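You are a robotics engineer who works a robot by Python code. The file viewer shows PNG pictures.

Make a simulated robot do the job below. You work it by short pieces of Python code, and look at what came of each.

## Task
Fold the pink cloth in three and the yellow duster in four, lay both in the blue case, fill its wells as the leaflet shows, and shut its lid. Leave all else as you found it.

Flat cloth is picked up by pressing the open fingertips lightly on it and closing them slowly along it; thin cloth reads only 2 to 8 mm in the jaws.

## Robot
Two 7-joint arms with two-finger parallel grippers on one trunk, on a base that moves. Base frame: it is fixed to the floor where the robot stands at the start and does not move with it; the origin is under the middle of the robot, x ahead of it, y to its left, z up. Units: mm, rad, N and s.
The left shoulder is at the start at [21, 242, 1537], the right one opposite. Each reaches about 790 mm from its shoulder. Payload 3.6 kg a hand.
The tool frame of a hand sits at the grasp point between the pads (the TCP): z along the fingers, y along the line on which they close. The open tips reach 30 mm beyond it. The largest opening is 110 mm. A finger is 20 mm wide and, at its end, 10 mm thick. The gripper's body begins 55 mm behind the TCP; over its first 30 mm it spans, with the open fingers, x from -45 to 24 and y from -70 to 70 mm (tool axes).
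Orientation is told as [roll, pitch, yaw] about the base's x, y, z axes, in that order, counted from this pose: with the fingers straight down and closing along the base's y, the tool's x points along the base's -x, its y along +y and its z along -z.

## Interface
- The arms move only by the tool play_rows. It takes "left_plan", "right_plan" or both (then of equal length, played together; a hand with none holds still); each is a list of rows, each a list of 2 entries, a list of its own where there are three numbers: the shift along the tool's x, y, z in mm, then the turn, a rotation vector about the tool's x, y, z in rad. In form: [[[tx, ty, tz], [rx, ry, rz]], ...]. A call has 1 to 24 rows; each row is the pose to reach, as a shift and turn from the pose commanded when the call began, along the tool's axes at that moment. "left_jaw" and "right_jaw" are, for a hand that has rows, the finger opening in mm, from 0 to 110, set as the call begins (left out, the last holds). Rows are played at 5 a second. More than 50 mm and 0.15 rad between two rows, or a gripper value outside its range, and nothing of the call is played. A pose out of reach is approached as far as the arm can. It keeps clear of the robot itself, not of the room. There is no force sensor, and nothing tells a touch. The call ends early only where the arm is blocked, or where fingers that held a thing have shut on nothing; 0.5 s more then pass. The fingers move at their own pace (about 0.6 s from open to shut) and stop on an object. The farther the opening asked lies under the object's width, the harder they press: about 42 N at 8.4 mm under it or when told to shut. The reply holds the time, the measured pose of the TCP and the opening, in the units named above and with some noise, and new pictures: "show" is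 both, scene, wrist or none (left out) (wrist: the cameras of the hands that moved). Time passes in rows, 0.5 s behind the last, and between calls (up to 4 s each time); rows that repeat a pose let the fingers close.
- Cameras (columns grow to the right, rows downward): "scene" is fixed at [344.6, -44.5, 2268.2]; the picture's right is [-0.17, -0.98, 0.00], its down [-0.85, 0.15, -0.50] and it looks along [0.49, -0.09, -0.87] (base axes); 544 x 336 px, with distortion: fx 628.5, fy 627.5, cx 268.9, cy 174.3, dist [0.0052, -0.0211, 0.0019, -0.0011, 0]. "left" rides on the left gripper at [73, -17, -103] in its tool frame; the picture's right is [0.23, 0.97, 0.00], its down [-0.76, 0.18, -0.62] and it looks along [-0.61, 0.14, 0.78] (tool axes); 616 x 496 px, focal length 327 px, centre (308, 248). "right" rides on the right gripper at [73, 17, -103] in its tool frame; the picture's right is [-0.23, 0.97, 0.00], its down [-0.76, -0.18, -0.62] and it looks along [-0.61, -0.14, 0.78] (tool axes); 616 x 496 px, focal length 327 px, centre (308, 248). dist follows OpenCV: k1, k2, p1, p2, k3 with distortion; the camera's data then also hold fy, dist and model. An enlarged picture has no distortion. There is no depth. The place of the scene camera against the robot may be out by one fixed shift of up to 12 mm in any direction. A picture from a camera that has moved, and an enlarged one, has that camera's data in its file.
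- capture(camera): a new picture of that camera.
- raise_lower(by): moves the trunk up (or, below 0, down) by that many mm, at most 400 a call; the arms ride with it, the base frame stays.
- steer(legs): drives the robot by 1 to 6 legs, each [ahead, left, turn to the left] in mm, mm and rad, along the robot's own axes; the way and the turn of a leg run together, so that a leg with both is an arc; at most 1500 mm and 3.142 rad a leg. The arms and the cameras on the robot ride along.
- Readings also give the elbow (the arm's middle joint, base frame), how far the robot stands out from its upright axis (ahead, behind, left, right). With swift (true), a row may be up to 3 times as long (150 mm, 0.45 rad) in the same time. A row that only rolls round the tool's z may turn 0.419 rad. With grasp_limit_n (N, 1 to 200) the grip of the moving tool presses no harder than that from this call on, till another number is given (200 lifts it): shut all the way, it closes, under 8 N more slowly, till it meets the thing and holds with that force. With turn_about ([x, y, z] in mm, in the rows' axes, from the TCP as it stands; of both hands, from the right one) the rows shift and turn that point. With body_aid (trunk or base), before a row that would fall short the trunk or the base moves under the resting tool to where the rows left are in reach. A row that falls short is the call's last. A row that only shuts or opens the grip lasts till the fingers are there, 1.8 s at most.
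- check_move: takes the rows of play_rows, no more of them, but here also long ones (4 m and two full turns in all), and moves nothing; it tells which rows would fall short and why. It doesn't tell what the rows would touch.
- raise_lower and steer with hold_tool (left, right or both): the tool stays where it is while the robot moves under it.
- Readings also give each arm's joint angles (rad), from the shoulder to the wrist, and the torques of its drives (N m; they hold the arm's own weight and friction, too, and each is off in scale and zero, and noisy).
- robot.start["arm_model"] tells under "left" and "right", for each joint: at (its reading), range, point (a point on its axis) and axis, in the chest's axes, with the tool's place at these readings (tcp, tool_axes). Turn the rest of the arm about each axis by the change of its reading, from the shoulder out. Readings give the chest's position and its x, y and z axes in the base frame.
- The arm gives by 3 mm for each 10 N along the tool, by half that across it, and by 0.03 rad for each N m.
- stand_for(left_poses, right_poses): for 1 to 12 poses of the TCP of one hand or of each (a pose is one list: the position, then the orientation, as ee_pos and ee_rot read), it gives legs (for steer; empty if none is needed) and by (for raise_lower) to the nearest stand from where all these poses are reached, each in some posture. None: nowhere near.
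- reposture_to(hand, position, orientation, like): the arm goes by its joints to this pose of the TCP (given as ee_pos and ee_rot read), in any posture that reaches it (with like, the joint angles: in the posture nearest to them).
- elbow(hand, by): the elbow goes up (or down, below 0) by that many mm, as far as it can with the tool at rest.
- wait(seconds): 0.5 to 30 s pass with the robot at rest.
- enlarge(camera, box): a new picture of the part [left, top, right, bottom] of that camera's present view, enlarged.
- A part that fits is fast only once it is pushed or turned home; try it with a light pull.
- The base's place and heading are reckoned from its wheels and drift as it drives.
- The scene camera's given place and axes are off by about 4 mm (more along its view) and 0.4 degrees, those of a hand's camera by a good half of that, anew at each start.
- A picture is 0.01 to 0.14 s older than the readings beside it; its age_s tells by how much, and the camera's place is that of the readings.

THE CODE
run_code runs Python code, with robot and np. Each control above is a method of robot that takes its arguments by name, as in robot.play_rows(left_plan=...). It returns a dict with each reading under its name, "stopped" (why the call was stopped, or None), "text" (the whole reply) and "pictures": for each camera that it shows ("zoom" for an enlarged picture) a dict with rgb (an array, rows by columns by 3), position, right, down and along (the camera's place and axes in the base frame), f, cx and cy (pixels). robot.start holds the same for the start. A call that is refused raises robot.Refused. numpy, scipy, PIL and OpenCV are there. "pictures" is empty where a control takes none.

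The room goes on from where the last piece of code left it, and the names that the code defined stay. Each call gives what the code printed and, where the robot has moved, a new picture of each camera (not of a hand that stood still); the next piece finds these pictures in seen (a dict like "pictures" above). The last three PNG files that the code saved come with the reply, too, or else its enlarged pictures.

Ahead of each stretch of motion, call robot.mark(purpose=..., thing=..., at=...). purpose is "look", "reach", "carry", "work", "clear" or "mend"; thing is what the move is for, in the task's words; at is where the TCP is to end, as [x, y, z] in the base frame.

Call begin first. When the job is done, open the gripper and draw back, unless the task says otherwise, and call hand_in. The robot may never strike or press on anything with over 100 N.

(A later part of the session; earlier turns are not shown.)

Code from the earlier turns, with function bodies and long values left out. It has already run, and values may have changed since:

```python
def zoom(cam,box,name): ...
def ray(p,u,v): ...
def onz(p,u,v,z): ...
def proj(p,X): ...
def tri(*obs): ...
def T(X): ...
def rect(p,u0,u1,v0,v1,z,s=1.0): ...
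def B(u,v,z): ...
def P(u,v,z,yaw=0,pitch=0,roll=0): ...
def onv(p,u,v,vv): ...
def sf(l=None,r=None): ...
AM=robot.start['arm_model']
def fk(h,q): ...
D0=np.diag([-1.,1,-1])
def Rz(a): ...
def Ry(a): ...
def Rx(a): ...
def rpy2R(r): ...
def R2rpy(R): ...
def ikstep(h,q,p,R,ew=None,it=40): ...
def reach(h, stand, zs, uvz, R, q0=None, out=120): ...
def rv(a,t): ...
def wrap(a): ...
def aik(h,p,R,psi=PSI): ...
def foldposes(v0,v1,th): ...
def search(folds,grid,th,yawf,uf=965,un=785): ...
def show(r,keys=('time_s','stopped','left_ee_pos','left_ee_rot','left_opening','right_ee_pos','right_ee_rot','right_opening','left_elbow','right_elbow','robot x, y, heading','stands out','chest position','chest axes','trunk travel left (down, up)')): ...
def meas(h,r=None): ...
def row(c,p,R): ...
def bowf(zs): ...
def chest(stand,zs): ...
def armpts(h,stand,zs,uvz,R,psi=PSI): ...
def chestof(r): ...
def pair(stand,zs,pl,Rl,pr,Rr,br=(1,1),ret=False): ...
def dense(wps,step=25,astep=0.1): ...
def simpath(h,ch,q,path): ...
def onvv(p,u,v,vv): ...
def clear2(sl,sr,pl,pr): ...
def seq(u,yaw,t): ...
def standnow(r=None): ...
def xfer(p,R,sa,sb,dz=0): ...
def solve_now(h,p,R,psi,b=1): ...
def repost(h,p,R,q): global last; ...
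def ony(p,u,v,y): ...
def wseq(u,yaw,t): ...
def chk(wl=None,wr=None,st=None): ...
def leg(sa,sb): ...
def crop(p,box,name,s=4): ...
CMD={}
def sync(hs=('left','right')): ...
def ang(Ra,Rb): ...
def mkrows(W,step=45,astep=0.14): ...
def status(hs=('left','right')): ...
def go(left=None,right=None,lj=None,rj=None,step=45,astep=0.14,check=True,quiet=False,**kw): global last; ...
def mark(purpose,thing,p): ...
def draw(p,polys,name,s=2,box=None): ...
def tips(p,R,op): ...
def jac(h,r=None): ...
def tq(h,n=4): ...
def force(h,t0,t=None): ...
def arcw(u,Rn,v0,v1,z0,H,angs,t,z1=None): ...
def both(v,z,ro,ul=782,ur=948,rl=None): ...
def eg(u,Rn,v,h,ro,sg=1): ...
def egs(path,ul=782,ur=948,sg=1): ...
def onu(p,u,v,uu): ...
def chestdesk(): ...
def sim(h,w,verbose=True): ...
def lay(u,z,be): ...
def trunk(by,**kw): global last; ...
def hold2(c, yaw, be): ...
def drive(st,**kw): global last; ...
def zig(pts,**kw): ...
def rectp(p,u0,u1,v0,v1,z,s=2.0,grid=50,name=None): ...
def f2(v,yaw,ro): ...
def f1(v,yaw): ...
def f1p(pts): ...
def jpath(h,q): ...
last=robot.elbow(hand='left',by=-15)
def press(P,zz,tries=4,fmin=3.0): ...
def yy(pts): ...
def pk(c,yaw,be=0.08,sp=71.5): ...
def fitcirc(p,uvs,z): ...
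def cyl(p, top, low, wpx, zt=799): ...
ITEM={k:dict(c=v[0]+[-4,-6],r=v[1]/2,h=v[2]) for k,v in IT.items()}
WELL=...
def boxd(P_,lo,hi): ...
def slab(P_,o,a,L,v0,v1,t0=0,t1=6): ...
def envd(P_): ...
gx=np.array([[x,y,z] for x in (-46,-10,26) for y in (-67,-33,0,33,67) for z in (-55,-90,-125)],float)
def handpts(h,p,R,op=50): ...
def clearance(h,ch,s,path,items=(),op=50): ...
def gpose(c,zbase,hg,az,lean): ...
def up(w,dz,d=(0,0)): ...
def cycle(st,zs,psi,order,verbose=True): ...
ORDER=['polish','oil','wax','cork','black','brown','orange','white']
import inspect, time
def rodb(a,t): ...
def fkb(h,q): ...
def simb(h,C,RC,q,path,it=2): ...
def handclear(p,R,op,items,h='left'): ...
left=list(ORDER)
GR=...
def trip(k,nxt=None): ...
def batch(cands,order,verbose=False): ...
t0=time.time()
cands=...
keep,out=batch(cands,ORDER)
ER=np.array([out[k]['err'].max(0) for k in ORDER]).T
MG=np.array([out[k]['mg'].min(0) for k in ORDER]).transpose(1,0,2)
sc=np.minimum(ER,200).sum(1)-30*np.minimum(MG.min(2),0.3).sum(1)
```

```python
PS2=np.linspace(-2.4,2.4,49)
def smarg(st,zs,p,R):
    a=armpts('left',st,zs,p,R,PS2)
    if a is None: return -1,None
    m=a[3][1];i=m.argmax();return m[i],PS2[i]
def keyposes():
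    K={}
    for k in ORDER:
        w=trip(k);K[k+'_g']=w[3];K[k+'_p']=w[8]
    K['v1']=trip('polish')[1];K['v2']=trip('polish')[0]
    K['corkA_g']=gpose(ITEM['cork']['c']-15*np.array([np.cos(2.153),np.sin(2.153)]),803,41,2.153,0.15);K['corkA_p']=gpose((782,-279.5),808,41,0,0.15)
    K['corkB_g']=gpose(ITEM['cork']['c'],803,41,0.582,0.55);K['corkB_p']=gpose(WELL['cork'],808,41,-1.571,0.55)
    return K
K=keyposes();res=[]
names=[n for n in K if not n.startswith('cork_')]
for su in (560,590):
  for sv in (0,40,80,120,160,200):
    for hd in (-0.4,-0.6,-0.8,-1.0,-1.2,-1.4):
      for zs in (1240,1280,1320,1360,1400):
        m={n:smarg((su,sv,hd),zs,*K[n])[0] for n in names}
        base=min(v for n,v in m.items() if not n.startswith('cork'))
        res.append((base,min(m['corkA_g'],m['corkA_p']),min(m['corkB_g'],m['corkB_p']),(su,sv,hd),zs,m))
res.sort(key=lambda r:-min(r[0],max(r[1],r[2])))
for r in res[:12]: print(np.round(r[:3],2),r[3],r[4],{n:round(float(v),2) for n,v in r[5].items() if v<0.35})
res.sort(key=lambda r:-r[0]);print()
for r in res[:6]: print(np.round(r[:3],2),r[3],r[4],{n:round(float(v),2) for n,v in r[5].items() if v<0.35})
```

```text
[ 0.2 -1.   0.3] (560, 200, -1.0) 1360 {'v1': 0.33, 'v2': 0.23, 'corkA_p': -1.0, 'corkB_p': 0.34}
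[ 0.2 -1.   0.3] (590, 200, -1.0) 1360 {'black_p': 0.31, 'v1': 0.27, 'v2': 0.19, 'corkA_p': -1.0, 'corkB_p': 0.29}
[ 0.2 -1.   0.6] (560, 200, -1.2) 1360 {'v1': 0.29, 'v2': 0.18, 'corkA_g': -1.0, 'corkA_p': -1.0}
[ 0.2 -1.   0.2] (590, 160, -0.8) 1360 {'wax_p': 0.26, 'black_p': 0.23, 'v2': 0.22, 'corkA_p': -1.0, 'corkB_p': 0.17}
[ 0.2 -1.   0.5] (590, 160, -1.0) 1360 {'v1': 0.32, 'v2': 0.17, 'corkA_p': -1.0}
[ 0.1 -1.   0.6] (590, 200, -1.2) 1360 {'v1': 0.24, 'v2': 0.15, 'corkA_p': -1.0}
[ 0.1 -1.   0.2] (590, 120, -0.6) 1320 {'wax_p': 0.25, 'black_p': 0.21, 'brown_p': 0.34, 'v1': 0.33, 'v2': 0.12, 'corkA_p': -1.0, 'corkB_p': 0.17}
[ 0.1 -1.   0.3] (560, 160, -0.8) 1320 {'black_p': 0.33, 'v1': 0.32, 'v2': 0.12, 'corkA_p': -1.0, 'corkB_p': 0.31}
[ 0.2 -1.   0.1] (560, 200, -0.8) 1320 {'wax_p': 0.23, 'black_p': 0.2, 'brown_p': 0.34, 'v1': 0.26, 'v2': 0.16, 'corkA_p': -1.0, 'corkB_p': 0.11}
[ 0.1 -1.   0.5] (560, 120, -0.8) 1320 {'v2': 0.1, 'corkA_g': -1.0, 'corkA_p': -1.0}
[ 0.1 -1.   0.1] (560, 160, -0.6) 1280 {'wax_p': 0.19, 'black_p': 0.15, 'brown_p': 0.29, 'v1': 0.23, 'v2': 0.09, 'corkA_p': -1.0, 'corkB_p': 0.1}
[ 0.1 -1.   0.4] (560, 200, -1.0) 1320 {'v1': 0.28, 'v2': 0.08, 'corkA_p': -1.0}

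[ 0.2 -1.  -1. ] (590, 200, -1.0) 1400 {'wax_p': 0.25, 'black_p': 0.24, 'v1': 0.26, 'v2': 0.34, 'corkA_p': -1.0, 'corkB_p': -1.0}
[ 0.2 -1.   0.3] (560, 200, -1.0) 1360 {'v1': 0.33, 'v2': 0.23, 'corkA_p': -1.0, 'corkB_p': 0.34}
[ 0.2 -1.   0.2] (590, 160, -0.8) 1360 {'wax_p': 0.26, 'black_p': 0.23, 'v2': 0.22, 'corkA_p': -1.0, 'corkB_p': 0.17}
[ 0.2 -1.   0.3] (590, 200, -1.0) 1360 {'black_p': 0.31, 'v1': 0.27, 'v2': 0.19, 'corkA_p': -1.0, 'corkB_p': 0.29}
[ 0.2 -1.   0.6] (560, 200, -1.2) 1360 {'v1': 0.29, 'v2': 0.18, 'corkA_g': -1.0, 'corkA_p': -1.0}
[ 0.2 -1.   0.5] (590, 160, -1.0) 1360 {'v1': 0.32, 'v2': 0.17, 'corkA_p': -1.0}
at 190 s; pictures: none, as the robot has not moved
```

```python
def simb(h,C,RC,q,path,it=3):
    rg=np.array(AM[h]['range']);Q=[];E=[];W=[];er=[];lo=rg[:,0]+0.03;hi=rg[:,1]-0.03
    for p,R in path:
        pc=np.einsum('nji,nj->ni',RC,p-C);Rc_=np.transpose(RC,(0,2,1))@R
        for k in range(it+1):
            t,Rt,pts,ax=fkb(h,q);M=Rc_@np.transpose(Rt,(0,2,1))
            w=0.5*np.stack([M[:,2,1]-M[:,1,2],M[:,0,2]-M[:,2,0],M[:,1,0]-M[:,0,1]],-1)
            e=np.c_[(pc-t)/300,w]
            if k==it:break
            J=np.transpose(np.concatenate([np.cross(ax,t[:,None]-pts)/300,ax],-1),(0,2,1))
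            f=lambda J:np.einsum('nji,nj->ni',J,np.linalg.solve(J@np.transpose(J,(0,2,1))+1e-4*np.eye(6),e[...,None])[...,0])
            dq=f(J);lock=((q<=lo+1e-6)&(dq<0))|((q>=hi-1e-6)&(dq>0))
            if lock.any(): dq=f(J*(~lock)[:,None,:])
            dq*=np.minimum(1,0.4/(np.abs(dq).max(1,keepdims=True)+1e-9));q=np.clip(q+dq,lo,hi)
        Q.append(q);E.append(np.einsum('nij,nj->ni',RC,pts[:,3])+C);W.append(np.einsum('nij,nj->ni',RC,pts[:,5])+C);er.append(300*np.linalg.norm(e[:,:3],axis=1)+100*np.linalg.norm(w,axis=1))
    Q=np.array(Q);return dict(Q=Q,E=np.array(E),W=np.array(W),err=np.array(er),mg=np.minimum(Q-rg[:,0],rg[:,1]-Q))
GR['cork']=(41,0.582,0.55,-1.571,90)
for k,azp in dict(polish=-0.9,oil=-0.9,wax=-1.1,black=-0.9,brown=-0.9,orange=-0.9,white=-0.9).items(): GR[k]=GR[k][:3]+(azp,GR[k][4])
t0=time.time()
cands=[((su,sv,hd),zs,ps) for su in (560,590) for sv in (130,160,190,220) for hd in (-0.8,-0.9,-1.0,-1.1,-1.2) for zs in (1330,1360,1385) for ps in (-0.6,0,0.5,1.0,1.5)]
keep,out=batch(cands,ORDER);print(len(keep),time.time()-t0)
ER=np.array([out[k]['err'].max(0) for k in ORDER]).T;MG=np.array([out[k]['mg'].min(0) for k in ORDER]).transpose(1,0,2)
sc=np.minimum(ER,200).sum(1)-30*np.minimum(MG.min(2),0.3).sum(1)
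np.set_printoptions(precision=2,suppress=True,linewidth=200)
for i in np.argsort(sc)[:15]: print(keep[i],ER[i].round(),MG[i].min(0).round(2),MG[i].min(1).round(2))
i=np.argsort(sc)[0]
for k in ORDER[:3]:
    s=out[k];print(k)
    for j in range(0,len(s['path']),5): print('  ',s['path'][j][0].round(),s['Q'][j,i],s['E'][j,i].round())
```

```text
439 5.097378969192505
((560, 160, -0.8), 1360, 1.0) [0. 0. 0. 0. 0. 0. 0. 0.] [0.03 0.03 1.63 0.22 1.13 0.91 1.34] [0.03 0.25 0.03 0.07 0.03 0.12 0.03 0.03]
((560, 160, -0.8), 1360, 0.5) [0. 0. 0. 0. 0. 0. 0. 0.] [0.03 0.03 1.63 0.22 1.13 0.91 1.46] [0.03 0.25 0.03 0.07 0.03 0.12 0.03 0.03]
((560, 160, -0.8), 1330, 0.5) [0. 0. 0. 0. 0. 0. 0. 0.] [0.03 0.03 1.57 0.12 1.16 0.75 1.54] [0.03 0.14 0.03 0.11 0.03 0.12 0.03 0.03]
((560, 160, -0.8), 1330, 1.0) [0. 0. 0. 0. 0. 0. 0. 0.] [0.03 0.03 1.57 0.12 1.16 0.75 1.39] [0.03 0.14 0.03 0.11 0.03 0.12 0.03 0.03]
((560, 190, -0.9), 1360, 0.5) [0. 0. 0. 0. 0. 0. 0. 0.] [0.03 0.03 1.58 0.2  1.22 0.92 1.53] [0.03 0.21 0.03 0.08 0.03 0.09 0.03 0.03]
((560, 190, -0.9), 1360, 1.0) [0. 0. 0. 0. 0. 0. 0. 0.] [0.03 0.03 1.58 0.2  1.22 0.92 1.22] [0.03 0.21 0.03 0.08 0.03 0.09 0.03 0.03]
((560, 160, -0.9), 1360, 0.5) [0. 0. 0. 0. 0. 0. 0. 0.] [0.03 0.03 1.56 0.17 1.15 1.   1.67] [0.03 0.17 0.03 0.1  0.03 0.06 0.03 0.07]
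((560, 160, -0.9), 1360, 1.0) [0. 0. 0. 0. 0. 0. 0. 0.] [0.03 0.03 1.56 0.17 1.15 1.   1.41] [0.03 0.17 0.03 0.1  0.03 0.06 0.03 0.07]
((560, 130, -0.8), 1330, 0.5) [0. 0. 0. 0. 0. 0. 0. 0.] [0.03 0.04 1.54 0.07 1.09 0.81 1.66] [0.03 0.13 0.03 0.11 0.03 0.1  0.03 0.05]
((560, 130, -0.8), 1330, 1.0) [0. 0. 0. 0. 0. 0. 0. 0.] [0.03 0.04 1.54 0.07 1.09 0.81 1.61] [0.03 0.13 0.03 0.11 0.03 0.1  0.03 0.05]
((560, 190, -0.8), 1330, 0.5) [0. 0. 0. 0. 0. 0. 0. 0.] [0.03 0.03 1.56 0.14 1.21 0.71 1.38] [0.03 0.16 0.03 0.04 0.03 0.12 0.03 0.03]
((560, 190, -0.8), 1330, 1.0) [0. 0. 0. 0. 0. 0. 0. 0.] [0.03 0.03 1.56 0.14 1.21 0.71 1.12] [0.03 0.16 0.03 0.04 0.03 0.12 0.03 0.03]
((560, 190, -0.9), 1330, 0.5) [0. 0. 0. 0. 0. 0. 0. 0.] [0.03 0.03 1.51 0.1  1.22 0.77 1.57] [0.03 0.12 0.03 0.1  0.03 0.08 0.03 0.03]
((560, 190, -0.9), 1330, 1.0) [0. 0. 0. 0. 0. 0. 0. 0.] [0.03 0.03 1.51 0.1  1.22 0.77 1.24] [0.03 0.12 0.03 0.1  0.03 0.08 0.03 0.03]
((560, 220, -1.0), 1360, 0.5) [0. 0. 0. 0. 0. 0. 0. 0.] [0.03 0.03 1.53 0.19 1.28 0.94 1.55] [0.03 0.16 0.03 0.09 0.03 0.05 0.03 0.03]
polish
   [976. 204. 919.] [-0.52  0.8  -0.27  2.25  0.41 -1.37  1.48] [ 848.  523. 1155.]
   [1019.  380.  926.] [-1.12  0.76  0.34  2.18  0.43 -0.94  1.4 ] [ 785.  595. 1246.]
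   [1127.  502.  928.] [-1.02  0.77  0.61  1.76  0.87 -0.85  1.05] [ 801.  588. 1234.]
   [1248.  569.  892.] [-0.48  1.04  0.21  0.97  1.21 -0.67  0.77] [ 916.  531. 1213.]
   [1187.  536.  927.] [-1.02  1.03  0.51  1.48  1.   -0.69  1.12] [ 872.  580. 1264.]
   [1035.  451.  929.] [-1.12  0.56  0.56  2.07  0.66 -0.87  1.05] [ 729.  591. 1234.]
   [993. 275. 921.] [-0.77  0.52  0.15  2.25  0.47 -1.24  1.11] [ 749.  540. 1153.]
   [917. 106. 923.] [-0.39  0.29 -0.32  2.23  0.3  -1.57  1.07] [ 745.  432. 1074.]
   [817. -57. 932.] [-0.09 -0.04 -0.66  1.93  0.15 -1.69  1.02] [ 723.  297. 1048.]
oil
   [837. -25. 917.] [-0.15  0.04 -0.62  1.97  0.14 -1.64  1.07] [ 728.  326. 1048.]
   [936. 138. 918.] [-0.44  0.26 -0.24  2.22  0.25 -1.58  1.22] [ 731.  437. 1077.]
   [1002.  307.  923.] [-0.72  0.35  0.23  2.26  0.42 -1.44  1.38] [ 714.  513. 1130.]
   [1063.  475.  928.] [-0.83  0.42  0.63  2.01  0.68 -1.35  1.47] [ 724.  546. 1162.]
   [1199.  620.  927.] [-0.51  0.78  0.72  1.21  0.86 -1.26  1.4 ] [ 862.  531. 1171.]
   [1226.  648.  927.] [-0.38  0.91  0.62  0.92  0.9  -1.16  1.35] [ 905.  520. 1186.]
   [1090.  504.  928.] [-0.84  0.54  0.65  1.89  0.74 -1.32  1.54] [ 755.  559. 1176.]
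   [1010.  342.  924.] [-0.8   0.43  0.28  2.24  0.46 -1.41  1.49] [ 724.  536. 1151.]
   [960. 169. 920.] [-0.46  0.37 -0.19  2.24  0.32 -1.59  1.35] [ 754.  461. 1088.]
   [880.   1. 926.] [-0.13  0.11 -0.56  2.02  0.21 -1.74  1.24] [ 751.  336. 1048.]
   [ 817. -133.  897.] [ 0.17 -0.09 -0.78  1.54  0.17 -1.56  1.17] [ 765.  228. 1056.]
wax
   [833. -99. 916.] [ 0.1  -0.01 -0.74  1.74  0.23 -1.66  1.14] [ 767.  260. 1050.]
   [914.  71. 915.] [-0.21  0.49 -0.52  2.15  0.43 -1.49  1.05] [ 822.  430. 1080.]
   [987. 243. 915.] [-0.76  1.03 -0.11  2.19  0.44 -0.87  1.05] [ 879.  559. 1224.]
   [1029.  421.  922.] [-1.12  0.59  0.59  1.97  1.21 -0.71 -0.06] [ 737.  592. 1236.]
   [1110.  487.  852.] [-0.79  0.66  0.51  1.43  1.42 -0.65 -0.29] [ 791.  559. 1180.]
   [1029.  421.  922.] [-1.08  0.54  0.61  1.97  1.23 -0.77 -0.09] [ 727.  586. 1224.]
   [987. 243. 915.] [-0.71  0.4   0.24  2.19  0.79 -1.16  0.3 ] [ 730.  517. 1131.]
   [924.  71. 918.] [-0.34  0.11 -0.17  2.15  0.45 -1.49  0.48] [ 716.  388. 1060.]
   [ 855. -100.  923.] [-0.03 -0.21 -0.43  1.77  0.16 -1.54  0.59] [ 706.  247. 1056.]
   [ 814. -202.  857.] [ 0.27 -0.32 -0.57  1.1  -0.   -1.17  0.73] [ 740.  160. 1082.]
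at 190 s; pictures: none, as the robot has not moved
```

```python
def P5(w):
    R=Rz(w[3])@Ry(-w[4])@D0
    return np.array(w[:3],float)-20*R[:,2],R
def to5(p,R):
    g=p+20*R[:,2];y=R[:,1];az=np.arctan2(y[1],y[0])-np.pi/2;az=(az+np.pi)%(2*np.pi)-np.pi
    z=Rz(-az)@R[:,2];return np.r_[g,az,np.arctan2(z[0],-z[2])]
def flow(W,rad=60,step=46,astep=0.135,first=22,lastst=16):
    """W: list of 5-vectors (grip point, azimuth, lean); rounded corners, eased ends -> list of (p,R)"""
    W=[np.array(w,float) for w in W];pts=[W[0]]
    rads=rad if isinstance(rad,(list,tuple)) else [rad]*(len(W)-2)
    for i in range(1,len(W)-1):
        a,b,c=W[i-1:i+2];la=np.linalg.norm((a-b)[:3]);lc=np.linalg.norm((c-b)[:3]);r=rads[i-1]
        A=b+(a-b)*min(r/la,0.5 if i>1 else 0.9);C=b+(c-b)*min(r/lc,0.5 if i<len(W)-2 else 0.9)
        for t in np.linspace(0,1,15): pts.append((1-t)**2*A+2*t*(1-t)*b+t*t*C)
    pts.append(W[-1]);pts=np.array(pts)
    fine=np.vstack([np.linspace(pts[i],pts[i+1],12,endpoint=False) for i in range(len(pts)-1)]+[pts[-1:]])
    tp=np.array([P5(w)[0] for w in fine]);ds=np.linalg.norm(np.diff(tp,axis=0),axis=1);da=np.hypot(np.diff(fine[:,3]),np.diff(fine[:,4]))
    s=np.r_[0,np.cumsum(ds)];sm=0.5*(s[1:]+s[:-1])
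    v=np.minimum(step,np.minimum(first+0.5*sm,lastst+0.5*(s[-1]-sm)))
    tau=np.r_[0,np.cumsum(np.maximum(ds/v,da/astep)+1e-9)];n=int(np.ceil(tau[-1]))
    return [P5([np.interp(t,tau,fine[:,j]) for j in range(5)]) for t in np.linspace(0,tau[-1],n+1)[1:]]
VIA=[(1062,445,880),(1015,190,868)]
def w5(k):
    hg,az,ln,azp,op=GR[k]
    return np.r_[ITEM[k]['c'],803+hg,az,ln],np.r_[WELL[k],808+hg,azp,ln]
dz5=lambda w,d: np.array(w,float)+[0,0,d,0,0]
def vias(a,b,hg):
    f=(0.3,0.62);return [np.r_[VIA[i][:2],VIA[i][2]+hg,a[3]+(b[3]-a[3])*f[i],a[4]+(b[4]-a[4])*f[i]] for i in (0,1)]
def outpath(k,frm,hov=55):
    g,_=w5(k);v=vias(g,frm,42);return flow([frm,np.r_[frm[:2],max(915,frm[2]),frm[3:]],v[1],v[0],dz5(g,95),dz5(g,hov)] if frm[2]<910 else [frm,v[1],v[0],dz5(g,95),dz5(g,hov)],rad=([35,120,70,35] if frm[2]<910 else [120,70,35]))
def backpath(k,g=None,hov=48):
    g0,pl_=w5(k);g=g0 if g is None else g;v=vias(g,pl_,GR[k][0]);return flow([g,dz5(g,92),v[0],v[1],dz5(pl_,90),dz5(pl_,hov)],rad=[30,70,120,30])
def fullpaths(order,start):
    prev=start;P_={}
    for k in order:
        g,pl_=w5(k);P_[k]=outpath(k,prev)+dense([P5(dz5(g,55)),P5(g)],30)+backpath(k)+dense([P5(dz5(pl_,48)),P5(pl_)],30);prev=pl_
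    return P_
GR['wax']=(31,-0.45,0.5,-1.1,68);GR['black']=(45,-0.55,0.35,-0.9,40)
for k in ('brown','orange','white'): GR[k]=GR[k][:2]+(0.35,)+GR[k][3:]
st0=standnow();res=[];t0=time.time();c0_,Rc0=chestdesk()
for su in (550,575):
  for sv in (140,170,200):
    for hd in (-0.8,-0.9,-1.0):
        st=(su,sv,hd);zsl=(1329,1360)
        C=[];RC=[]
        for zs in zsl:
            c,Rc=chest(st,zs);C.append(c);RC.append(Rc)
        p,R=xfer(*CMD['left'],st0,st);P_=fullpaths(ORDER,to5(p,R));q=np.tile(last['left_joint angles'],(2,1));S_={}
        for k in ORDER:
            S_[k]=simb('left',np.array(C),np.array(RC),q,P_[k]);q=S_[k]['Q'][-1]
        for j,zs in enumerate(zsl):
            er=np.array([S_[k]['err'][1:,j].max() for k in ORDER]);mg=np.array([S_[k]['mg'][:,j].min(0) for k in ORDER]);nl=sum((S_[k]['mg'][:,j].min(1)<0.1).sum() for k in ORDER)
            res.append((er.sum().round(),nl,st,zs,mg.min(0),mg.min(1)))
    if time.time()-t0>100: break
res.sort(key=lambda r:r[0]+r[1])
for r in res[:14]: print(*r)
print({k:len(v) for k,v in P_.items()},time.time()-t0)
```

```text
25.0 22 (575, 200, -0.8) 1329 [0.24 0.04 0.03 0.14 1.34 0.43 0.03] [0.17 0.03 0.1  0.03 0.1  0.03 0.17 0.03]
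65.0 19 (575, 170, -0.8) 1329 [0.24 0.2  0.03 0.14 1.31 0.43 0.03] [0.15 0.06 0.03 0.03 0.15 0.03 0.14 0.03]
58.0 29 (550, 200, -0.8) 1360 [0.09 0.03 0.03 0.28 1.47 0.55 0.03] [0.32 0.07 0.06 0.03 0.03 0.15 0.33 0.03]
70.0 27 (550, 200, -0.9) 1329 [0.29 0.26 0.03 0.16 1.15 0.43 0.03] [0.13 0.03 0.03 0.03 0.2  0.03 0.18 0.03]
65.0 37 (575, 200, -0.9) 1329 [0.99 0.21 0.03 0.11 1.34 0.43 0.03] [0.03 0.03 0.03 0.03 0.14 0.03 0.12 0.03]
122.0 16 (550, 170, -0.8) 1329 [0.03 0.23 0.03 0.18 1.07 0.43 0.03] [0.03 0.19 0.03 0.03 0.22 0.03 0.2  0.03]
78.0 65 (550, 140, -0.8) 1329 [0.03 0.2  1.12 0.12 1.06 0.43 0.03] [0.03 0.16 0.03 0.12 0.03 0.03 0.03 0.03]
105.0 39 (550, 170, -0.9) 1329 [0.93 0.38 0.03 0.12 0.73 0.43 0.03] [0.03 0.03 0.03 0.03 0.17 0.03 0.14 0.03]
119.0 38 (575, 140, -0.8) 1329 [0.03 0.31 0.03 0.09 0.5  0.43 0.03] [0.03 0.03 0.03 0.03 0.13 0.03 0.1  0.03]
150.0 44 (575, 170, -0.8) 1360 [0.27 0.08 0.03 0.24 1.35 0.54 0.03] [0.14 0.03 0.03 0.03 0.03 0.03 0.25 0.03]
155.0 63 (575, 170, -0.9) 1329 [1.15 0.32 0.03 0.08 0.95 0.42 0.03] [0.03 0.03 0.03 0.03 0.04 0.03 0.03 0.03]
176.0 48 (550, 170, -0.9) 1360 [1.1  0.25 0.03 0.23 0.43 0.54 0.03] [0.03 0.03 0.03 0.03 0.09 0.03 0.03 0.03]
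241.0 39 (575, 200, -0.8) 1360 [0.66 0.03 0.03 0.25 1.35 0.55 0.03] [0.22 0.03 0.1  0.03 0.03 0.03 0.27 0.03]
222.0 64 (550, 200, -1.0) 1360 [0.03 0.09 0.03 0.23 1.22 0.54 0.03] [0.03 0.24 0.03 0.1  0.03 0.03 0.03 0.03]
{'polish': 45, 'oil': 50, 'wax': 44, 'cork': 54, 'black': 49, 'brown': 46, 'orange': 46, 'white': 46} 22.295823097229004
at 190 s; pictures: none, as the robot has not moved
```

```python
start=np.r_[VIA[1][:2],VIA[1][2]+50,-0.3,0.4]
P_=fullpaths(ORDER,start)
cands=[((su,sv,hd),zs,ps) for su in (540,560,580) for sv in (140,170,200) for hd in (-0.7,-0.8,-0.9,-1.0) for zs in (1329,1360) for ps in (0.3,0.6,0.9,1.2,1.5,1.8)]
C=[];RC=[];q=[];keep=[]
for st,zs,psi in cands:
    a=armpts('left',st,zs,*P5(start),np.array([psi]))
    if a is None or a[3][1,0]<0.02: continue
    c,Rc=chest(st,zs);C.append(c);RC.append(Rc);q.append(a[0][1,0]);keep.append((st,zs,psi))
C,RC,q=map(np.array,(C,RC,q));S_={}
for k in ORDER:
    S_[k]=simb('left',C,RC,q,P_[k]);q=S_[k]['Q'][-1]
ER=np.array([S_[k]['err'].max(0) for k in ORDER]).T;MG=np.array([S_[k]['mg'].min(0) for k in ORDER]).transpose(1,0,2)
NL=sum((S_[k]['mg'].min(2)<0.1).sum(0) for k in ORDER)
for i in np.argsort(ER.sum(1)+NL)[:16]: print(i,keep[i],ER[i].max().round(),NL[i],MG[i].min(0),MG[i].min(1))
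i=np.argsort(ER.sum(1)+NL)[0]
for k in ORDER:
    s=S_[k];print(k,'Emin',s['E'][:,i].min(0).round(),'Emax',s['E'][:,i].max(0).round(),'dqmax',np.abs(np.diff(s['Q'][:,i],axis=0)).max(0),'end',s['Q'][-1,i])
```

```text
340 ((580, 170, -0.7), 1329, 1.8) 2.0 9 [1.48 0.03 0.03 0.16 0.2  0.84 0.03] [0.17 0.17 0.03 0.03 0.08 0.03 0.18 0.03]
256 ((560, 200, -0.8), 1329, 1.8) 8.0 8 [0.08 0.05 0.03 0.18 1.18 0.84 0.03] [0.19 0.19 0.03 0.03 0.08 0.03 0.2  0.03]
339 ((580, 170, -0.7), 1329, 1.5) 15.0 10 [0.03 0.05 0.29 0.16 1.44 0.68 0.03] [0.17 0.17 0.19 0.03 0.03 0.18 0.18 0.15]
255 ((560, 200, -0.8), 1329, 1.5) 10.0 14 [0.08 0.05 0.03 0.18 1.37 0.78 0.03] [0.19 0.1  0.09 0.03 0.08 0.03 0.2  0.03]
399 ((580, 200, -0.8), 1329, 1.5) 12.0 22 [0.46 0.03 0.03 0.13 1.45 0.72 0.03] [0.14 0.03 0.1  0.03 0.1  0.03 0.15 0.03]
209 ((560, 170, -0.8), 1360, 0.3) 0.0 41 [0.03 0.06 1.51 0.27 1.13 0.7  1.25] [0.27 0.2  0.03 0.06 0.03 0.03 0.03 0.03]
137 ((540, 200, -1.0), 1360, 0.3) 0.0 42 [0.03 0.13 1.47 0.24 1.2  0.72 1.42] [0.16 0.23 0.03 0.14 0.03 0.03 0.03 0.03]
125 ((540, 200, -0.9), 1360, 0.3) 0.0 43 [0.03 0.08 1.58 0.29 1.18 0.7  1.24] [0.26 0.24 0.03 0.08 0.03 0.03 0.03 0.03]
252 ((560, 200, -0.8), 1329, 0.6) 10.0 26 [0.05 0.05 0.03 0.18 1.52 0.81 0.03] [0.05 0.19 0.03 0.03 0.08 0.03 0.2  0.03]
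203 ((560, 170, -0.8), 1329, 0.3) 0.0 45 [0.03 0.13 1.46 0.17 1.16 0.5  1.14] [0.18 0.17 0.03 0.13 0.03 0.03 0.03 0.03]
293 ((580, 140, -0.7), 1360, 0.3) 0.0 45 [0.03 0.05 1.44 0.24 1.05 0.71 1.27] [0.27 0.18 0.03 0.05 0.03 0.03 0.03 0.03]
263 ((560, 200, -0.9), 1329, 0.3) 0.0 45 [0.03 0.11 1.51 0.14 1.24 0.51 1.2 ] [0.15 0.15 0.03 0.12 0.03 0.03 0.03 0.03]
287 ((580, 140, -0.7), 1329, 0.3) 0.0 45 [0.03 0.11 1.38 0.14 1.1  0.51 1.15] [0.16 0.15 0.03 0.11 0.03 0.03 0.03 0.03]
119 ((540, 200, -0.9), 1329, 0.3) 0.0 47 [0.03 0.17 1.52 0.19 1.19 0.5  1.13] [0.2  0.19 0.03 0.15 0.03 0.03 0.03 0.03]
221 ((560, 170, -0.9), 1360, 0.3) 0.0 47 [0.03 0.08 1.52 0.21 1.18 0.73 1.46] [0.16 0.19 0.03 0.09 0.03 0.03 0.03 0.03]
59 ((540, 170, -0.8), 1329, 0.3) 1.0 46 [0.03 0.17 1.44 0.2  1.08 0.5  1.05] [0.22 0.21 0.03 0.14 0.03 0.03 0.03 0.03]
polish Emin [ 919.  178. 1142.] Emax [1054.  603. 1347.] dqmax [0.09 0.15 0.09 0.22 0.26 0.16 0.23] end [ 1.02  0.14 -2.01  1.72  0.8  -1.56  2.26]
oil Emin [ 928.  131. 1152.] Emax [1054.  598. 1342.] dqmax [0.12 0.14 0.05 0.25 0.19 0.15 0.16] end [ 1.06 -0.05 -1.97  1.42  0.88 -1.41  2.1 ]
wax Emin [ 888.  122. 1129.] Emax [1059.  618. 1363.] dqmax [0.26 0.17 0.34 0.17 0.61 0.16 0.69] end [ 0.92 -0.17 -1.72  1.08  0.78 -1.21  1.54]
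cork Emin [ 856.   68. 1135.] Emax [1064.  619. 1386.] dqmax [0.46 0.14 0.52 0.21 0.23 0.15 0.37] end [ 1.08 -0.37 -2.    0.69  1.21 -0.65  0.76]
black Emin [ 878.   73. 1162.] Emax [1067.  614. 1372.] dqmax [0.24 0.16 0.21 0.26 0.49 0.15 0.4 ] end [ 1.05 -0.27 -1.91  1.14  1.14 -1.39  1.92]
brown Emin [ 871.   88. 1153.] Emax [1061.  622. 1372.] dqmax [0.14 0.15 0.23 0.2  0.18 0.12 0.22] end [ 1.04 -0.14 -1.92  1.39  1.09 -1.5   2.07]
orange Emin [ 906.  112. 1148.] Emax [1060.  609. 1355.] dqmax [0.06 0.15 0.09 0.18 0.2  0.14 0.13] end [ 1.04 -0.04 -1.96  1.59  1.06 -1.58  2.2 ]
white Emin [ 853.  134. 1118.] Emax [1058.  626. 1396.] dqmax [0.16 0.15 0.22 0.14 0.25 0.12 0.34] end [ 0.91  0.1  -1.88  1.76  0.97 -1.73  2.23]
at 190 s; pictures: none, as the robot has not moved
```

```python
def coarse(k):
    g,pl_=w5(k);v=vias(g,pl_,GR[k][0])
    return [P5(w) for w in [v[1],v[0],dz5(g,90),g,dz5(g,90),v[0],v[1],dz5(pl_,90),pl_,dz5(pl_,70)]]
PARK=(np.array([610.,-340,1030]),Rz(0.6)@Ry(-0.4)@D0)
for st in [(560,170,-0.8),(575,190,-0.8),(560,150,-0.7)]:
    for k in ('polish','wax','cork','black'):
        w=coarse(k);print(st,k,end=': ')
        x=robot.check_move(left_plan=[row(meas('left'),*xfer(p,R,st,standnow())) for p,R in w],right_plan=[row(meas('right'),*xfer(*PARK,st,standnow()))]*len(w))
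        print(x['text'][:600])
```

```text
(560, 170, -0.8) polish: every row is in reach
(560, 170, -0.8) wax: left hand would fall short: row 4 (row 4: joint 3, 7 at its end (1 is at the shoulder); short by 8.0 mm and 0.0 rad; another posture of the arm reaches the last pose; with body_aid the robot looks for a place from which the rows are in reach)
(560, 170, -0.8) cork: left hand would fall short: row 4 (row 4: joint 3, 7 at its end (1 is at the shoulder); short by 21.0 mm and 0.0 rad; another posture of the arm reaches the last pose; with body_aid the robot looks for a place from which the rows are in reach)
(560, 170, -0.8) black: every row is in reach
(575, 190, -0.8) polish: every row is in reach
(575, 190, -0.8) wax: every row is in reach
(575, 190, -0.8) cork: left hand would fall short: row 4 (row 4: joint 3, 7 at its end (1 is at the shoulder); short by 13.0 mm and 0.0 rad; another posture of the arm reaches the last pose; with body_aid the robot looks for a place from which the rows are in reach)
(575, 190, -0.8) black: every row is in reach
(560, 150, -0.7) polish: every row is in reach
(560, 150, -0.7) wax: every row is in reach
(560, 150, -0.7) cork: every row is in reach
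(560, 150, -0.7) black: every row is in reach
at 190 s; pictures: scene
```

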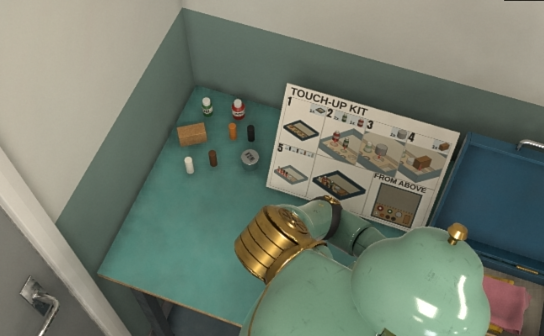

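```python
t0=time.time();st0=standnow()
sts=[(su,sv,hd) for su in (545,565,585) for sv in (100,125,150,175) for hd in (-0.55,-0.62,-0.7,-0.78)]
start=np.r_[VIA[1][:2],VIA[1][2]+50,-0.3,0.4];P_=fullpaths(ORDER,start)
C=[];RC=[];q=[];keep=[]
for st in sts:
    c,Rc=chest(st,1329);pre=dense([xfer(*CMD['left'],st0,st),P5(start)],40,0.13)
    s=simb('left',c[None],Rc[None],np.array([last['left_joint angles']]),pre)
    C.append(c);RC.append(Rc);q.append(s['Q'][-1,0]);keep.append((st,'now'))
    for psi in (0.0,0.3,0.6,1.0,1.5):
        a=armpts('left',st,1329,*P5(start),np.array([psi]))
        if a is None or a[3][1,0]<0.02: continue
        C.append(c);RC.append(Rc);q.append(a[0][1,0]);keep.append((st,psi))
C,RC,q=map(np.array,(C,RC,q));S_={}
for k in ORDER:
    S_[k]=simb('left',C,RC,q,P_[k]);q=S_[k]['Q'][-1]
ER=np.array([S_[k]['err'].max(0) for k in ORDER]).T;MG=np.array([S_[k]['mg'].min(0) for k in ORDER]).transpose(1,0,2)
NL=sum((S_[k]['mg'].min(2)<0.1).sum(0) for k in ORDER);DQ=np.max([np.abs(np.diff(S_[k]['Q'],axis=0)).max((0,2)) for k in ORDER],0)
for i in np.argsort(ER.sum(1)+NL)[:22]: print(i,keep[i],ER[i].max().round(),NL[i],DQ[i].round(2),MG[i].min(0),MG[i].min(1))
print(time.time()-t0)
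```

```text
221 ((585, 125, -0.55), 1.5) 0.0 1 0.67 [1.33 0.08 0.43 0.2  0.59 0.54 0.21] [0.21 0.2  0.21 0.08 0.12 0.18 0.21 0.2 ]
59 ((545, 150, -0.62), 1.5) 1.0 1 0.75 [1.36 0.08 0.59 0.18 0.49 0.64 0.17] [0.29 0.18 0.17 0.08 0.14 0.23 0.3  0.27]
125 ((565, 125, -0.55), 1.5) 2.0 1 0.76 [1.32 0.1  0.92 0.16 0.59 0.56 0.38] [0.25 0.16 0.26 0.1  0.14 0.21 0.25 0.23]
67 ((545, 150, -0.78), 0.0) 0.0 35 0.32 [0.03 0.03 1.45 0.16 1.24 0.5  1.12] [0.1  0.03 0.06 0.08 0.12 0.14 0.03 0.03]
281 ((585, 175, -0.7), 1.5) 9.0 22 0.86 [0.03 0.03 0.09 0.15 1.47 0.52 0.03] [0.16 0.16 0.18 0.03 0.03 0.06 0.03 0.03]
61 ((545, 150, -0.7), 0.0) 0.0 36 0.4 [0.03 0.04 0.98 0.22 1.27 0.5  0.03] [0.13 0.04 0.05 0.05 0.06 0.16 0.03 0.03]
276 ((585, 175, -0.7), 'now') 9.0 24 0.86 [0.03 0.03 0.09 0.15 1.46 0.52 0.03] [0.16 0.11 0.18 0.03 0.03 0.06 0.03 0.03]
91 ((545, 175, -0.78), 0.0) 0.0 38 0.46 [0.03 0.03 1.41 0.21 1.28 0.5  0.99] [0.12 0.03 0.05 0.06 0.07 0.16 0.03 0.03]
158 ((565, 150, -0.7), 0.3) 13.0 27 0.74 [0.03 0.1  0.54 0.18 1.05 0.53 0.03] [0.2  0.18 0.03 0.1  0.03 0.03 0.03 0.03]
133 ((565, 125, -0.7), 0.0) 0.0 45 0.35 [0.03 0.03 1.4  0.13 1.21 0.5  1.14] [0.09 0.03 0.05 0.06 0.09 0.1  0.03 0.03]
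157 ((565, 150, -0.7), 0.0) 0.0 45 0.53 [0.03 0.03 1.36 0.18 1.25 0.49 0.96] [0.11 0.03 0.03 0.04 0.05 0.09 0.03 0.03]
199 ((585, 100, -0.62), 0.0) 0.0 46 0.38 [0.03 0.03 1.35 0.1  1.2  0.52 1.18] [0.09 0.03 0.03 0.04 0.07 0.12 0.03 0.03]
188 ((565, 175, -0.78), 0.3) 0.0 46 0.35 [0.03 0.09 1.42 0.17 1.18 0.5  1.09] [0.18 0.17 0.03 0.09 0.03 0.03 0.03 0.03]
278 ((585, 175, -0.7), 0.3) 9.0 34 0.65 [0.03 0.03 0.46 0.15 1.63 0.52 0.03] [0.16 0.14 0.03 0.03 0.03 0.03 0.03 0.03]
92 ((545, 175, -0.78), 0.3) 1.0 45 0.61 [0.03 0.12 1.41 0.21 1.09 0.5  0.99] [0.22 0.21 0.03 0.12 0.03 0.03 0.03 0.03]
164 ((565, 150, -0.78), 0.3) 0.0 48 0.29 [0.03 0.14 1.47 0.13 1.12 0.51 1.23] [0.16 0.15 0.03 0.13 0.03 0.03 0.03 0.03]
230 ((585, 125, -0.7), 0.3) 0.0 48 0.32 [0.03 0.11 1.42 0.1  1.09 0.53 1.27] [0.13 0.13 0.03 0.12 0.03 0.03 0.03 0.03]
163 ((565, 150, -0.78), 0.0) 0.0 49 0.29 [0.03 0.03 1.43 0.13 1.18 0.51 1.23] [0.07 0.03 0.07 0.08 0.06 0.03 0.03 0.03]
277 ((585, 175, -0.7), 0.0) 9.0 38 0.65 [0.03 0.03 0.46 0.15 1.59 0.52 0.03] [0.1  0.03 0.03 0.03 0.03 0.03 0.03 0.03]
68 ((545, 150, -0.78), 0.3) 0.0 50 0.38 [0.03 0.2  1.45 0.16 1.04 0.5  1.12] [0.19 0.19 0.03 0.12 0.03 0.03 0.03 0.03]
254 ((585, 150, -0.7), 0.3) 0.0 51 0.35 [0.03 0.07 1.37 0.15 1.15 0.51 1.12] [0.15 0.15 0.03 0.07 0.03 0.03 0.03 0.03]
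134 ((565, 125, -0.7), 0.3) 2.0 51 0.43 [0.03 0.18 1.4  0.13 0.99 0.5  1.14] [0.16 0.17 0.03 0.11 0.03 0.03 0.03 0.03]
2.5124645233154297
at 190 s; pictures: none, as the robot has not moved
```

```python
for i in (120,125,54,59):
    print(keep[i],ER[i],MG[i].min(1))
    if i in (120,125):
      for k in ORDER:
        s=S_[k];d=np.abs(np.diff(s['Q'][:,i],axis=0));j=d.max(1).argmax()
        print('  ',k,'Emin',s['E'][:,i].min(0).round(),'Emax',s['E'][:,i].max(0).round(),'dq',d.max().round(2),'at',j,P_[k][j][0].round(),s['Q'][j,i],'end',s['Q'][-1,i])
i=125
for k in ('polish','wax'):
    s=S_[k];print(k)
    for j in range(0,len(P_[k]),3): print('  ',P_[k][j][0].round(),s['Q'][j,i],s['E'][j,i].round(),s['W'][j,i].round())
```

```text
((565, 125, -0.55), 'now') [  0.     2.76   0.04  68.65 351.23 339.05 322.33 286.7 ] [0.25 0.16 0.23 0.03 0.03 0.03 0.03 0.03]
   polish Emin [ 849.  285. 1042.] Emax [ 922.  571. 1355.] dq 0.36 at 18 [1178.  525.  943.] [-0.03  1.63 -0.79  1.55  1.02 -0.47  1.43] end [ 0.44  0.24 -1.38  1.78  0.47 -1.63  1.56]
   oil Emin [ 821.  217. 1033.] Emax [ 957.  574. 1356.] dq 0.43 at 23 [1226.  648.  857.] [ 0.6   0.91 -0.48  0.2   1.08 -0.78  1.  ] end [ 0.47  0.01 -1.3   1.5   0.46 -1.56  1.45]
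   wax Emin [ 815.  161. 1041.] Emax [ 903.  579. 1368.] dq 0.27 at 13 [1037.  356.  935.] [-0.04  1.68 -0.93  2.12  0.23 -0.49  1.58] end [ 0.56 -0.17 -1.28  1.18  0.48 -1.32  1.12]
   cork Emin [ 812.  109. 1040.] Emax [ 929.  581. 1390.] dq 0.65 at 24 [1126.  653.  889.] [-1.12  1.64 -0.08  1.32  0.44 -0.29  2.39] end [ 0.7  -0.33 -1.27  0.84  0.73 -0.98  0.4 ]
   black Emin [ 821.  115. 1065.] Emax [1028.  568. 1416.] dq 1.2 at 21 [1184.  511.  942.] [-1.12  2.13 -0.38  1.31  0.76  0.51  1.15] end [-1.12  2.54  0.77  2.31  1.18 -0.57  1.66]
   brown Emin [ 939.  314. 1325.] Emax [1028.  538. 1418.] dq 0.43 at 1 [ 776. -159.  932.] [-1.12  2.54  0.86  2.33  1.28 -0.68  1.7 ] end [-1.12  2.54  0.38  2.31 -0.43 -0.31  2.97]
   orange Emin [ 783.  233. 1025.] Emax [1028.  605. 1411.] dq 1.2 at 21 [1173.  555.  894.] [-1.12  2.   -0.26  1.39 -0.16 -0.01  2.97] end [ 0.38  0.03 -1.31  1.68  0.62 -1.85  1.56]
   white Emin [ 798.  239. 1028.] Emax [1028.  571. 1417.] dq 0.59 at 31 [1033.  324.  938.] [-1.08  1.97  0.11  2.21  0.66 -0.93  2.38] end [-1.12  2.54  0.24  2.4  -0.4  -0.47  2.97]
((565, 125, -0.55), 1.5) [0.   1.78 0.86 0.   0.01 0.   0.   0.  ] [0.25 0.16 0.26 0.1  0.14 0.21 0.25 0.23]
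   polish Emin [ 887.  269. 1066.] Emax [ 944.  578. 1345.] dq 0.3 at 18 [1178.  525.  943.] [ 0.42  1.62 -1.2   1.55  1.04 -0.5   1.39] end [ 0.61  0.26 -1.57  1.78  0.57 -1.62  1.74]
   oil Emin [ 868.  203. 1068.] Emax [ 957.  574. 1338.] dq 0.42 at 23 [1226.  648.  857.] [ 0.64  0.94 -0.93  0.2   1.45 -0.73  1.03] end [ 0.66  0.04 -1.52  1.5   0.6  -1.54  1.65]
   wax Emin [ 856.  146. 1074.] Emax [ 954.  585. 1362.] dq 0.76 at 21 [1109.  487.  879.] [ 0.6   1.57 -1.64  1.56 -0.43 -0.06  2.12] end [ 0.76 -0.14 -1.56  1.18  0.66 -1.27  1.34]
   cork Emin [ 833.  101. 1089.] Emax [ 944.  579. 1370.] dq 0.19 at 48 [ 824. -209.  952.] [ 0.87 -0.01 -1.42  1.49  0.91 -1.36  0.93] end [ 0.82 -0.31 -1.5   0.84  0.87 -0.9   0.53]
   black Emin [ 835.  107. 1087.] Emax [ 961.  579. 1361.] dq 0.48 at 17 [1057.  421.  940.] [ 0.42  1.75 -1.35  1.91  1.48 -0.21 -0.05] end [ 0.72 -0.2  -1.55  1.26  0.83 -1.62  1.67]
   brown Emin [ 841.  136. 1077.] Emax [ 944.  579. 1388.] dq 0.18 at 0 [ 764. -179.  900.] [ 0.73 -0.19 -1.51  1.35  0.88 -1.74  1.71] end [ 0.67 -0.06 -1.55  1.49  0.82 -1.73  1.75]
   orange Emin [ 856.  175. 1062.] Emax [ 943.  577. 1361.] dq 0.26 at 25 [1147.  531.  955.] [ 0.3   1.7  -1.09  1.61  1.4  -0.57  1.19] end [ 0.6   0.07 -1.54  1.68  0.79 -1.81  1.78]
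   white Emin [ 861.  217. 1055.] Emax [ 933.  579. 1405.] dq 0.17 at 0 [764. -88. 899.] [ 0.6   0.07 -1.5   1.76  0.86 -1.93  1.82] end [ 0.55  0.19 -1.55  1.84  0.76 -1.85  1.82]
((545, 150, -0.62), 'now') [  0.01   0.78   0.01   0.24 342.88 330.66 313.82 278.54] [0.29 0.18 0.25 0.05 0.03 0.03 0.03 0.03]
((545, 150, -0.62), 1.5) [0.   0.87 0.43 0.   0.02 0.   0.   0.  ] [0.29 0.18 0.17 0.08 0.14 0.23 0.3  0.27]
polish
   [1009.  201.  932.] [ 0.62  1.11 -1.31  2.22  0.87 -1.58  2.1 ] [ 944.  489. 1195.] [ 932.  214. 1106.]
   [1031.  325.  934.] [ 0.5   1.46 -1.31  2.23  0.69 -1.25  2.17] [ 913.  555. 1274.] [ 948.  323. 1105.]
   [1076.  451.  941.] [ 0.44  1.7  -1.35  2.03  0.58 -0.76  2.05] [ 888.  578. 1343.] [ 990.  440. 1110.]
   [1187.  530.  948.] [ 0.44  1.6  -1.18  1.52  1.13 -0.57  1.39] [ 901.  569. 1317.] [1100.  508. 1115.]
   [1248.  569.  912.] [ 0.51  1.34 -1.1   1.    1.49 -0.57  0.86] [ 926.  537. 1247.] [1161.  543. 1078.]
   [1248.  569.  885.] [ 0.51  1.26 -1.11  0.89  1.52 -0.53  0.77] [ 930.  523. 1225.] [1161.  543. 1052.]
   [1178.  525.  943.] [ 0.42  1.62 -1.2   1.55  1.04 -0.5   1.39] [ 899.  571. 1321.] [1088.  510. 1110.]
   [1069.  445.  934.] [ 0.41  1.71 -1.38  2.03  0.36 -0.65  2.03] [ 887.  578. 1344.] [ 978.  449. 1101.]
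   [1028.  316.  927.] [ 0.45  1.48 -1.33  2.22  0.47 -1.04  1.94] [ 909.  559. 1279.] [ 940.  339. 1094.]
   [987. 186. 926.] [ 0.53  1.12 -1.31  2.26  0.63 -1.42  1.85] [ 933.  498. 1189.] [ 906.  227. 1093.]
   [914.  71. 936.] [ 0.58  0.73 -1.36  2.24  0.73 -1.78  1.85] [ 934.  402. 1114.] [ 842.  128. 1103.]
   [832. -37. 949.] [ 0.62  0.33 -1.42  2.08  0.81 -1.98  1.83] [ 905.  286. 1074.] [ 773.   32. 1116.]
   [817. -57. 886.] [ 0.62  0.27 -1.54  1.86  0.63 -1.71  1.76] [ 894.  271. 1068.] [ 760.   14. 1052.]
wax
   [ 817. -133.  889.] [ 0.66  0.05 -1.48  1.58  0.66 -1.65  1.67] [ 872.  205. 1074.] [ 760.  -62. 1055.]
   [866. -47. 931.] [ 0.64  0.35 -1.39  1.98  0.77 -1.82  1.71] [ 914.  290. 1080.] [ 807.   22. 1098.]
   [933.  67. 930.] [ 0.61  0.78 -1.35  2.19  0.72 -1.58  1.63] [ 942.  411. 1127.] [ 869.  132. 1096.]
   [993. 185. 929.] [ 0.57  1.2  -1.33  2.24  0.62 -1.15  1.49] [ 934.  512. 1211.] [ 925.  246. 1096.]
   [1029.  312.  933.] [ 0.48  1.56 -1.36  2.17  0.43 -0.66  1.43] [ 902.  567. 1303.] [ 957.  368. 1100.]
   [1059.  441.  940.] [ 0.49  1.77 -1.5   1.95  0.09 -0.2   1.57] [ 876.  583. 1359.] [ 983.  490. 1107.]
   [1109.  487.  907.] [ 0.36  1.65 -1.38  1.65  0.17 -0.06  1.53] [ 893.  575. 1325.] [1027.  526. 1073.]
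   [1109.  487.  879.] [ 0.6   1.57 -1.64  1.56 -0.43 -0.06  2.12] [ 899.  570. 1301.] [1027.  526. 1045.]
   [1056.  433.  929.] [ 0.61  1.74 -1.62  1.93  0.15 -0.17  1.42] [ 876.  585. 1347.] [ 983.  488. 1096.]
   [1028.  304.  922.] [ 0.54  1.53 -1.43  2.13  0.44 -0.6   1.29] [ 906.  564. 1293.] [ 962.  367. 1088.]
   [993. 176. 920.] [ 0.62  1.19 -1.4   2.19  0.62 -1.04  1.33] [ 939.  507. 1211.] [ 933.  245. 1087.]
   [939.  55. 927.] [ 0.69  0.79 -1.4   2.15  0.74 -1.44  1.45] [ 954.  406. 1138.] [ 885.  128. 1094.]
   [881. -64. 936.] [ 0.75  0.38 -1.42  1.93  0.82 -1.65  1.51] [ 937.  283. 1100.] [ 833.   13. 1103.]
   [ 823. -183.  944.] [ 0.82 -0.03 -1.44  1.55  0.84 -1.63  1.45] [ 890.  166. 1106.] [ 781. -102. 1111.]
   [ 814. -202.  881.] [ 0.78 -0.12 -1.53  1.27  0.7  -1.36  1.36] [ 864.  148. 1100.] [ 772. -121. 1047.]
at 190 s; pictures: none, as the robot has not moved
```

```python
VF=[0.15,0.55]
def vias(a,b,hg):
    return [np.r_[VIA[i][:2],VIA[i][2]+hg,a[3]+(b[3]-a[3])*VF[i],a[4]+(b[4]-a[4])*VF[i]] for i in (0,1)]
def evalall(sts,zss,psis,top=8):
    global keep,S_,P_
    start=np.r_[VIA[1][:2],VIA[1][2]+50,-0.5,0.4];P_=fullpaths(ORDER,start);C=[];RC=[];q=[];keep=[]
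    for st in sts:
      for zs in zss:
        c,Rc=chest(st,zs)
        for psi in psis:
            a=armpts('left',st,zs,*P5(start),np.array([psi]))
            if a is None or a[3][1,0]<0.02: continue
            C.append(c);RC.append(Rc);q.append(a[0][1,0]);keep.append((st,zs,psi))
    C,RC,q=map(np.array,(C,RC,q));S_={}
    for k in ORDER:
        S_[k]=simb('left',C,RC,q,P_[k]);q=S_[k]['Q'][-1]
    ER=np.array([S_[k]['err'].max(0) for k in ORDER]).T;MG=np.array([S_[k]['mg'].min(0) for k in ORDER]).transpose(1,0,2)
    NL=sum((S_[k]['mg'].min(2)<0.1).sum(0) for k in ORDER);DQ=np.max([np.abs(np.diff(S_[k]['Q'],axis=0)).max((0,2)) for k in ORDER],0)
    for i in np.argsort(ER.sum(1)+NL+40*DQ)[:top]: print(i,keep[i],ER[i].max().round(),NL[i],DQ[i].round(2),MG[i].min(0),MG[i].min(1))
sts=[(su,sv,hd) for su in (530,555,580) for sv in (130,160,190) for hd in (-0.7,-0.8,-0.9,-1.0)]
for azp in (-1.2,-1.5):
    for k in ORDER:
        if k!='cork': GR[k]=GR[k][:3]+(azp,GR[k][4])
    GR['brown']=(45,0.8,0.35,azp,42);GR['orange']=(45,0.55,0.35,azp,42);GR['white']=(45,0.9,0.35,azp,42);GR['polish']=(36,0.4,0.5,azp,60)
    print(azp);evalall(sts,(1329,1355),(-0.3,0,0.3,0.6))
```

```text
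-1.2
81 ((530, 190, -0.9), 1329, 0) 0.0 6 0.29 [0.31 0.07 1.3  0.19 1.34 0.61 1.36] [0.16 0.1  0.07 0.08 0.11 0.22 0.21 0.19]
41 ((530, 160, -0.8), 1329, 0) 1.0 3 0.41 [0.16 0.09 1.39 0.17 1.31 0.63 1.23] [0.18 0.14 0.09 0.1  0.11 0.24 0.22 0.16]
73 ((530, 190, -0.8), 1329, 0) 0.0 11 0.29 [0.26 0.03 1.43 0.24 1.35 0.64 1.17] [0.2  0.13 0.07 0.03 0.05 0.2  0.27 0.26]
89 ((530, 190, -1.0), 1329, 0) 0.0 16 0.3 [0.32 0.03 1.17 0.13 1.32 0.65 1.56] [0.1  0.04 0.03 0.05 0.12 0.17 0.15 0.13]
97 ((555, 130, -0.7), 1329, 0) 0.0 17 0.32 [0.31 0.03 1.43 0.15 1.32 0.61 1.38] [0.16 0.09 0.03 0.03 0.06 0.19 0.18 0.15]
141 ((555, 160, -0.8), 1355, 0) 0.0 18 0.31 [0.28 0.03 1.41 0.23 1.34 0.77 1.4 ] [0.14 0.07 0.03 0.04 0.05 0.17 0.26 0.23]
93 ((530, 190, -1.0), 1355, 0) 13.0 5 0.33 [0.23 0.08 1.21 0.21 1.31 0.77 1.45] [0.11 0.08 0.08 0.09 0.16 0.24 0.24 0.21]
137 ((555, 160, -0.8), 1329, 0) 0.0 21 0.28 [0.27 0.03 1.38 0.15 1.32 0.6  1.36] [0.13 0.04 0.03 0.04 0.06 0.18 0.17 0.15]
-1.5
81 ((530, 190, -0.9), 1329, 0) 0.0 0 0.29 [0.12 0.11 1.32 0.18 1.32 0.71 1.27] [0.22 0.2  0.18 0.11 0.13 0.22 0.21 0.12]
89 ((530, 190, -1.0), 1329, 0) 0.0 0 0.3 [0.16 0.12 1.18 0.12 1.3  0.68 1.43] [0.16 0.16 0.16 0.12 0.15 0.17 0.15 0.12]
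189 ((555, 190, -1.0), 1355, 0) 0.0 3 0.29 [0.14 0.08 1.21 0.17 1.31 0.81 1.47] [0.19 0.13 0.12 0.08 0.11 0.2  0.19 0.14]
177 ((555, 190, -0.9), 1329, 0) 0.0 7 0.26 [0.12 0.06 1.31 0.14 1.32 0.68 1.31] [0.16 0.15 0.12 0.06 0.08 0.16 0.16 0.12]
73 ((530, 190, -0.8), 1329, 0) 0.0 6 0.29 [0.12 0.04 1.45 0.24 1.34 0.74 1.14] [0.26 0.23 0.16 0.04 0.06 0.26 0.27 0.12]
181 ((555, 190, -0.9), 1355, 0) 0.0 7 0.28 [0.12 0.06 1.34 0.23 1.34 0.83 1.32] [0.25 0.17 0.14 0.06 0.07 0.24 0.24 0.12]
149 ((555, 160, -0.9), 1355, 0) 0.0 6 0.31 [0.15 0.07 1.29 0.17 1.3  0.82 1.47] [0.21 0.15 0.13 0.07 0.09 0.22 0.2  0.15]
137 ((555, 160, -0.8), 1329, 0) 0.0 8 0.28 [0.21 0.03 1.37 0.14 1.33 0.68 1.37] [0.18 0.15 0.11 0.03 0.06 0.18 0.17 0.14]
at 190 s; pictures: none, as the robot has not moved
```

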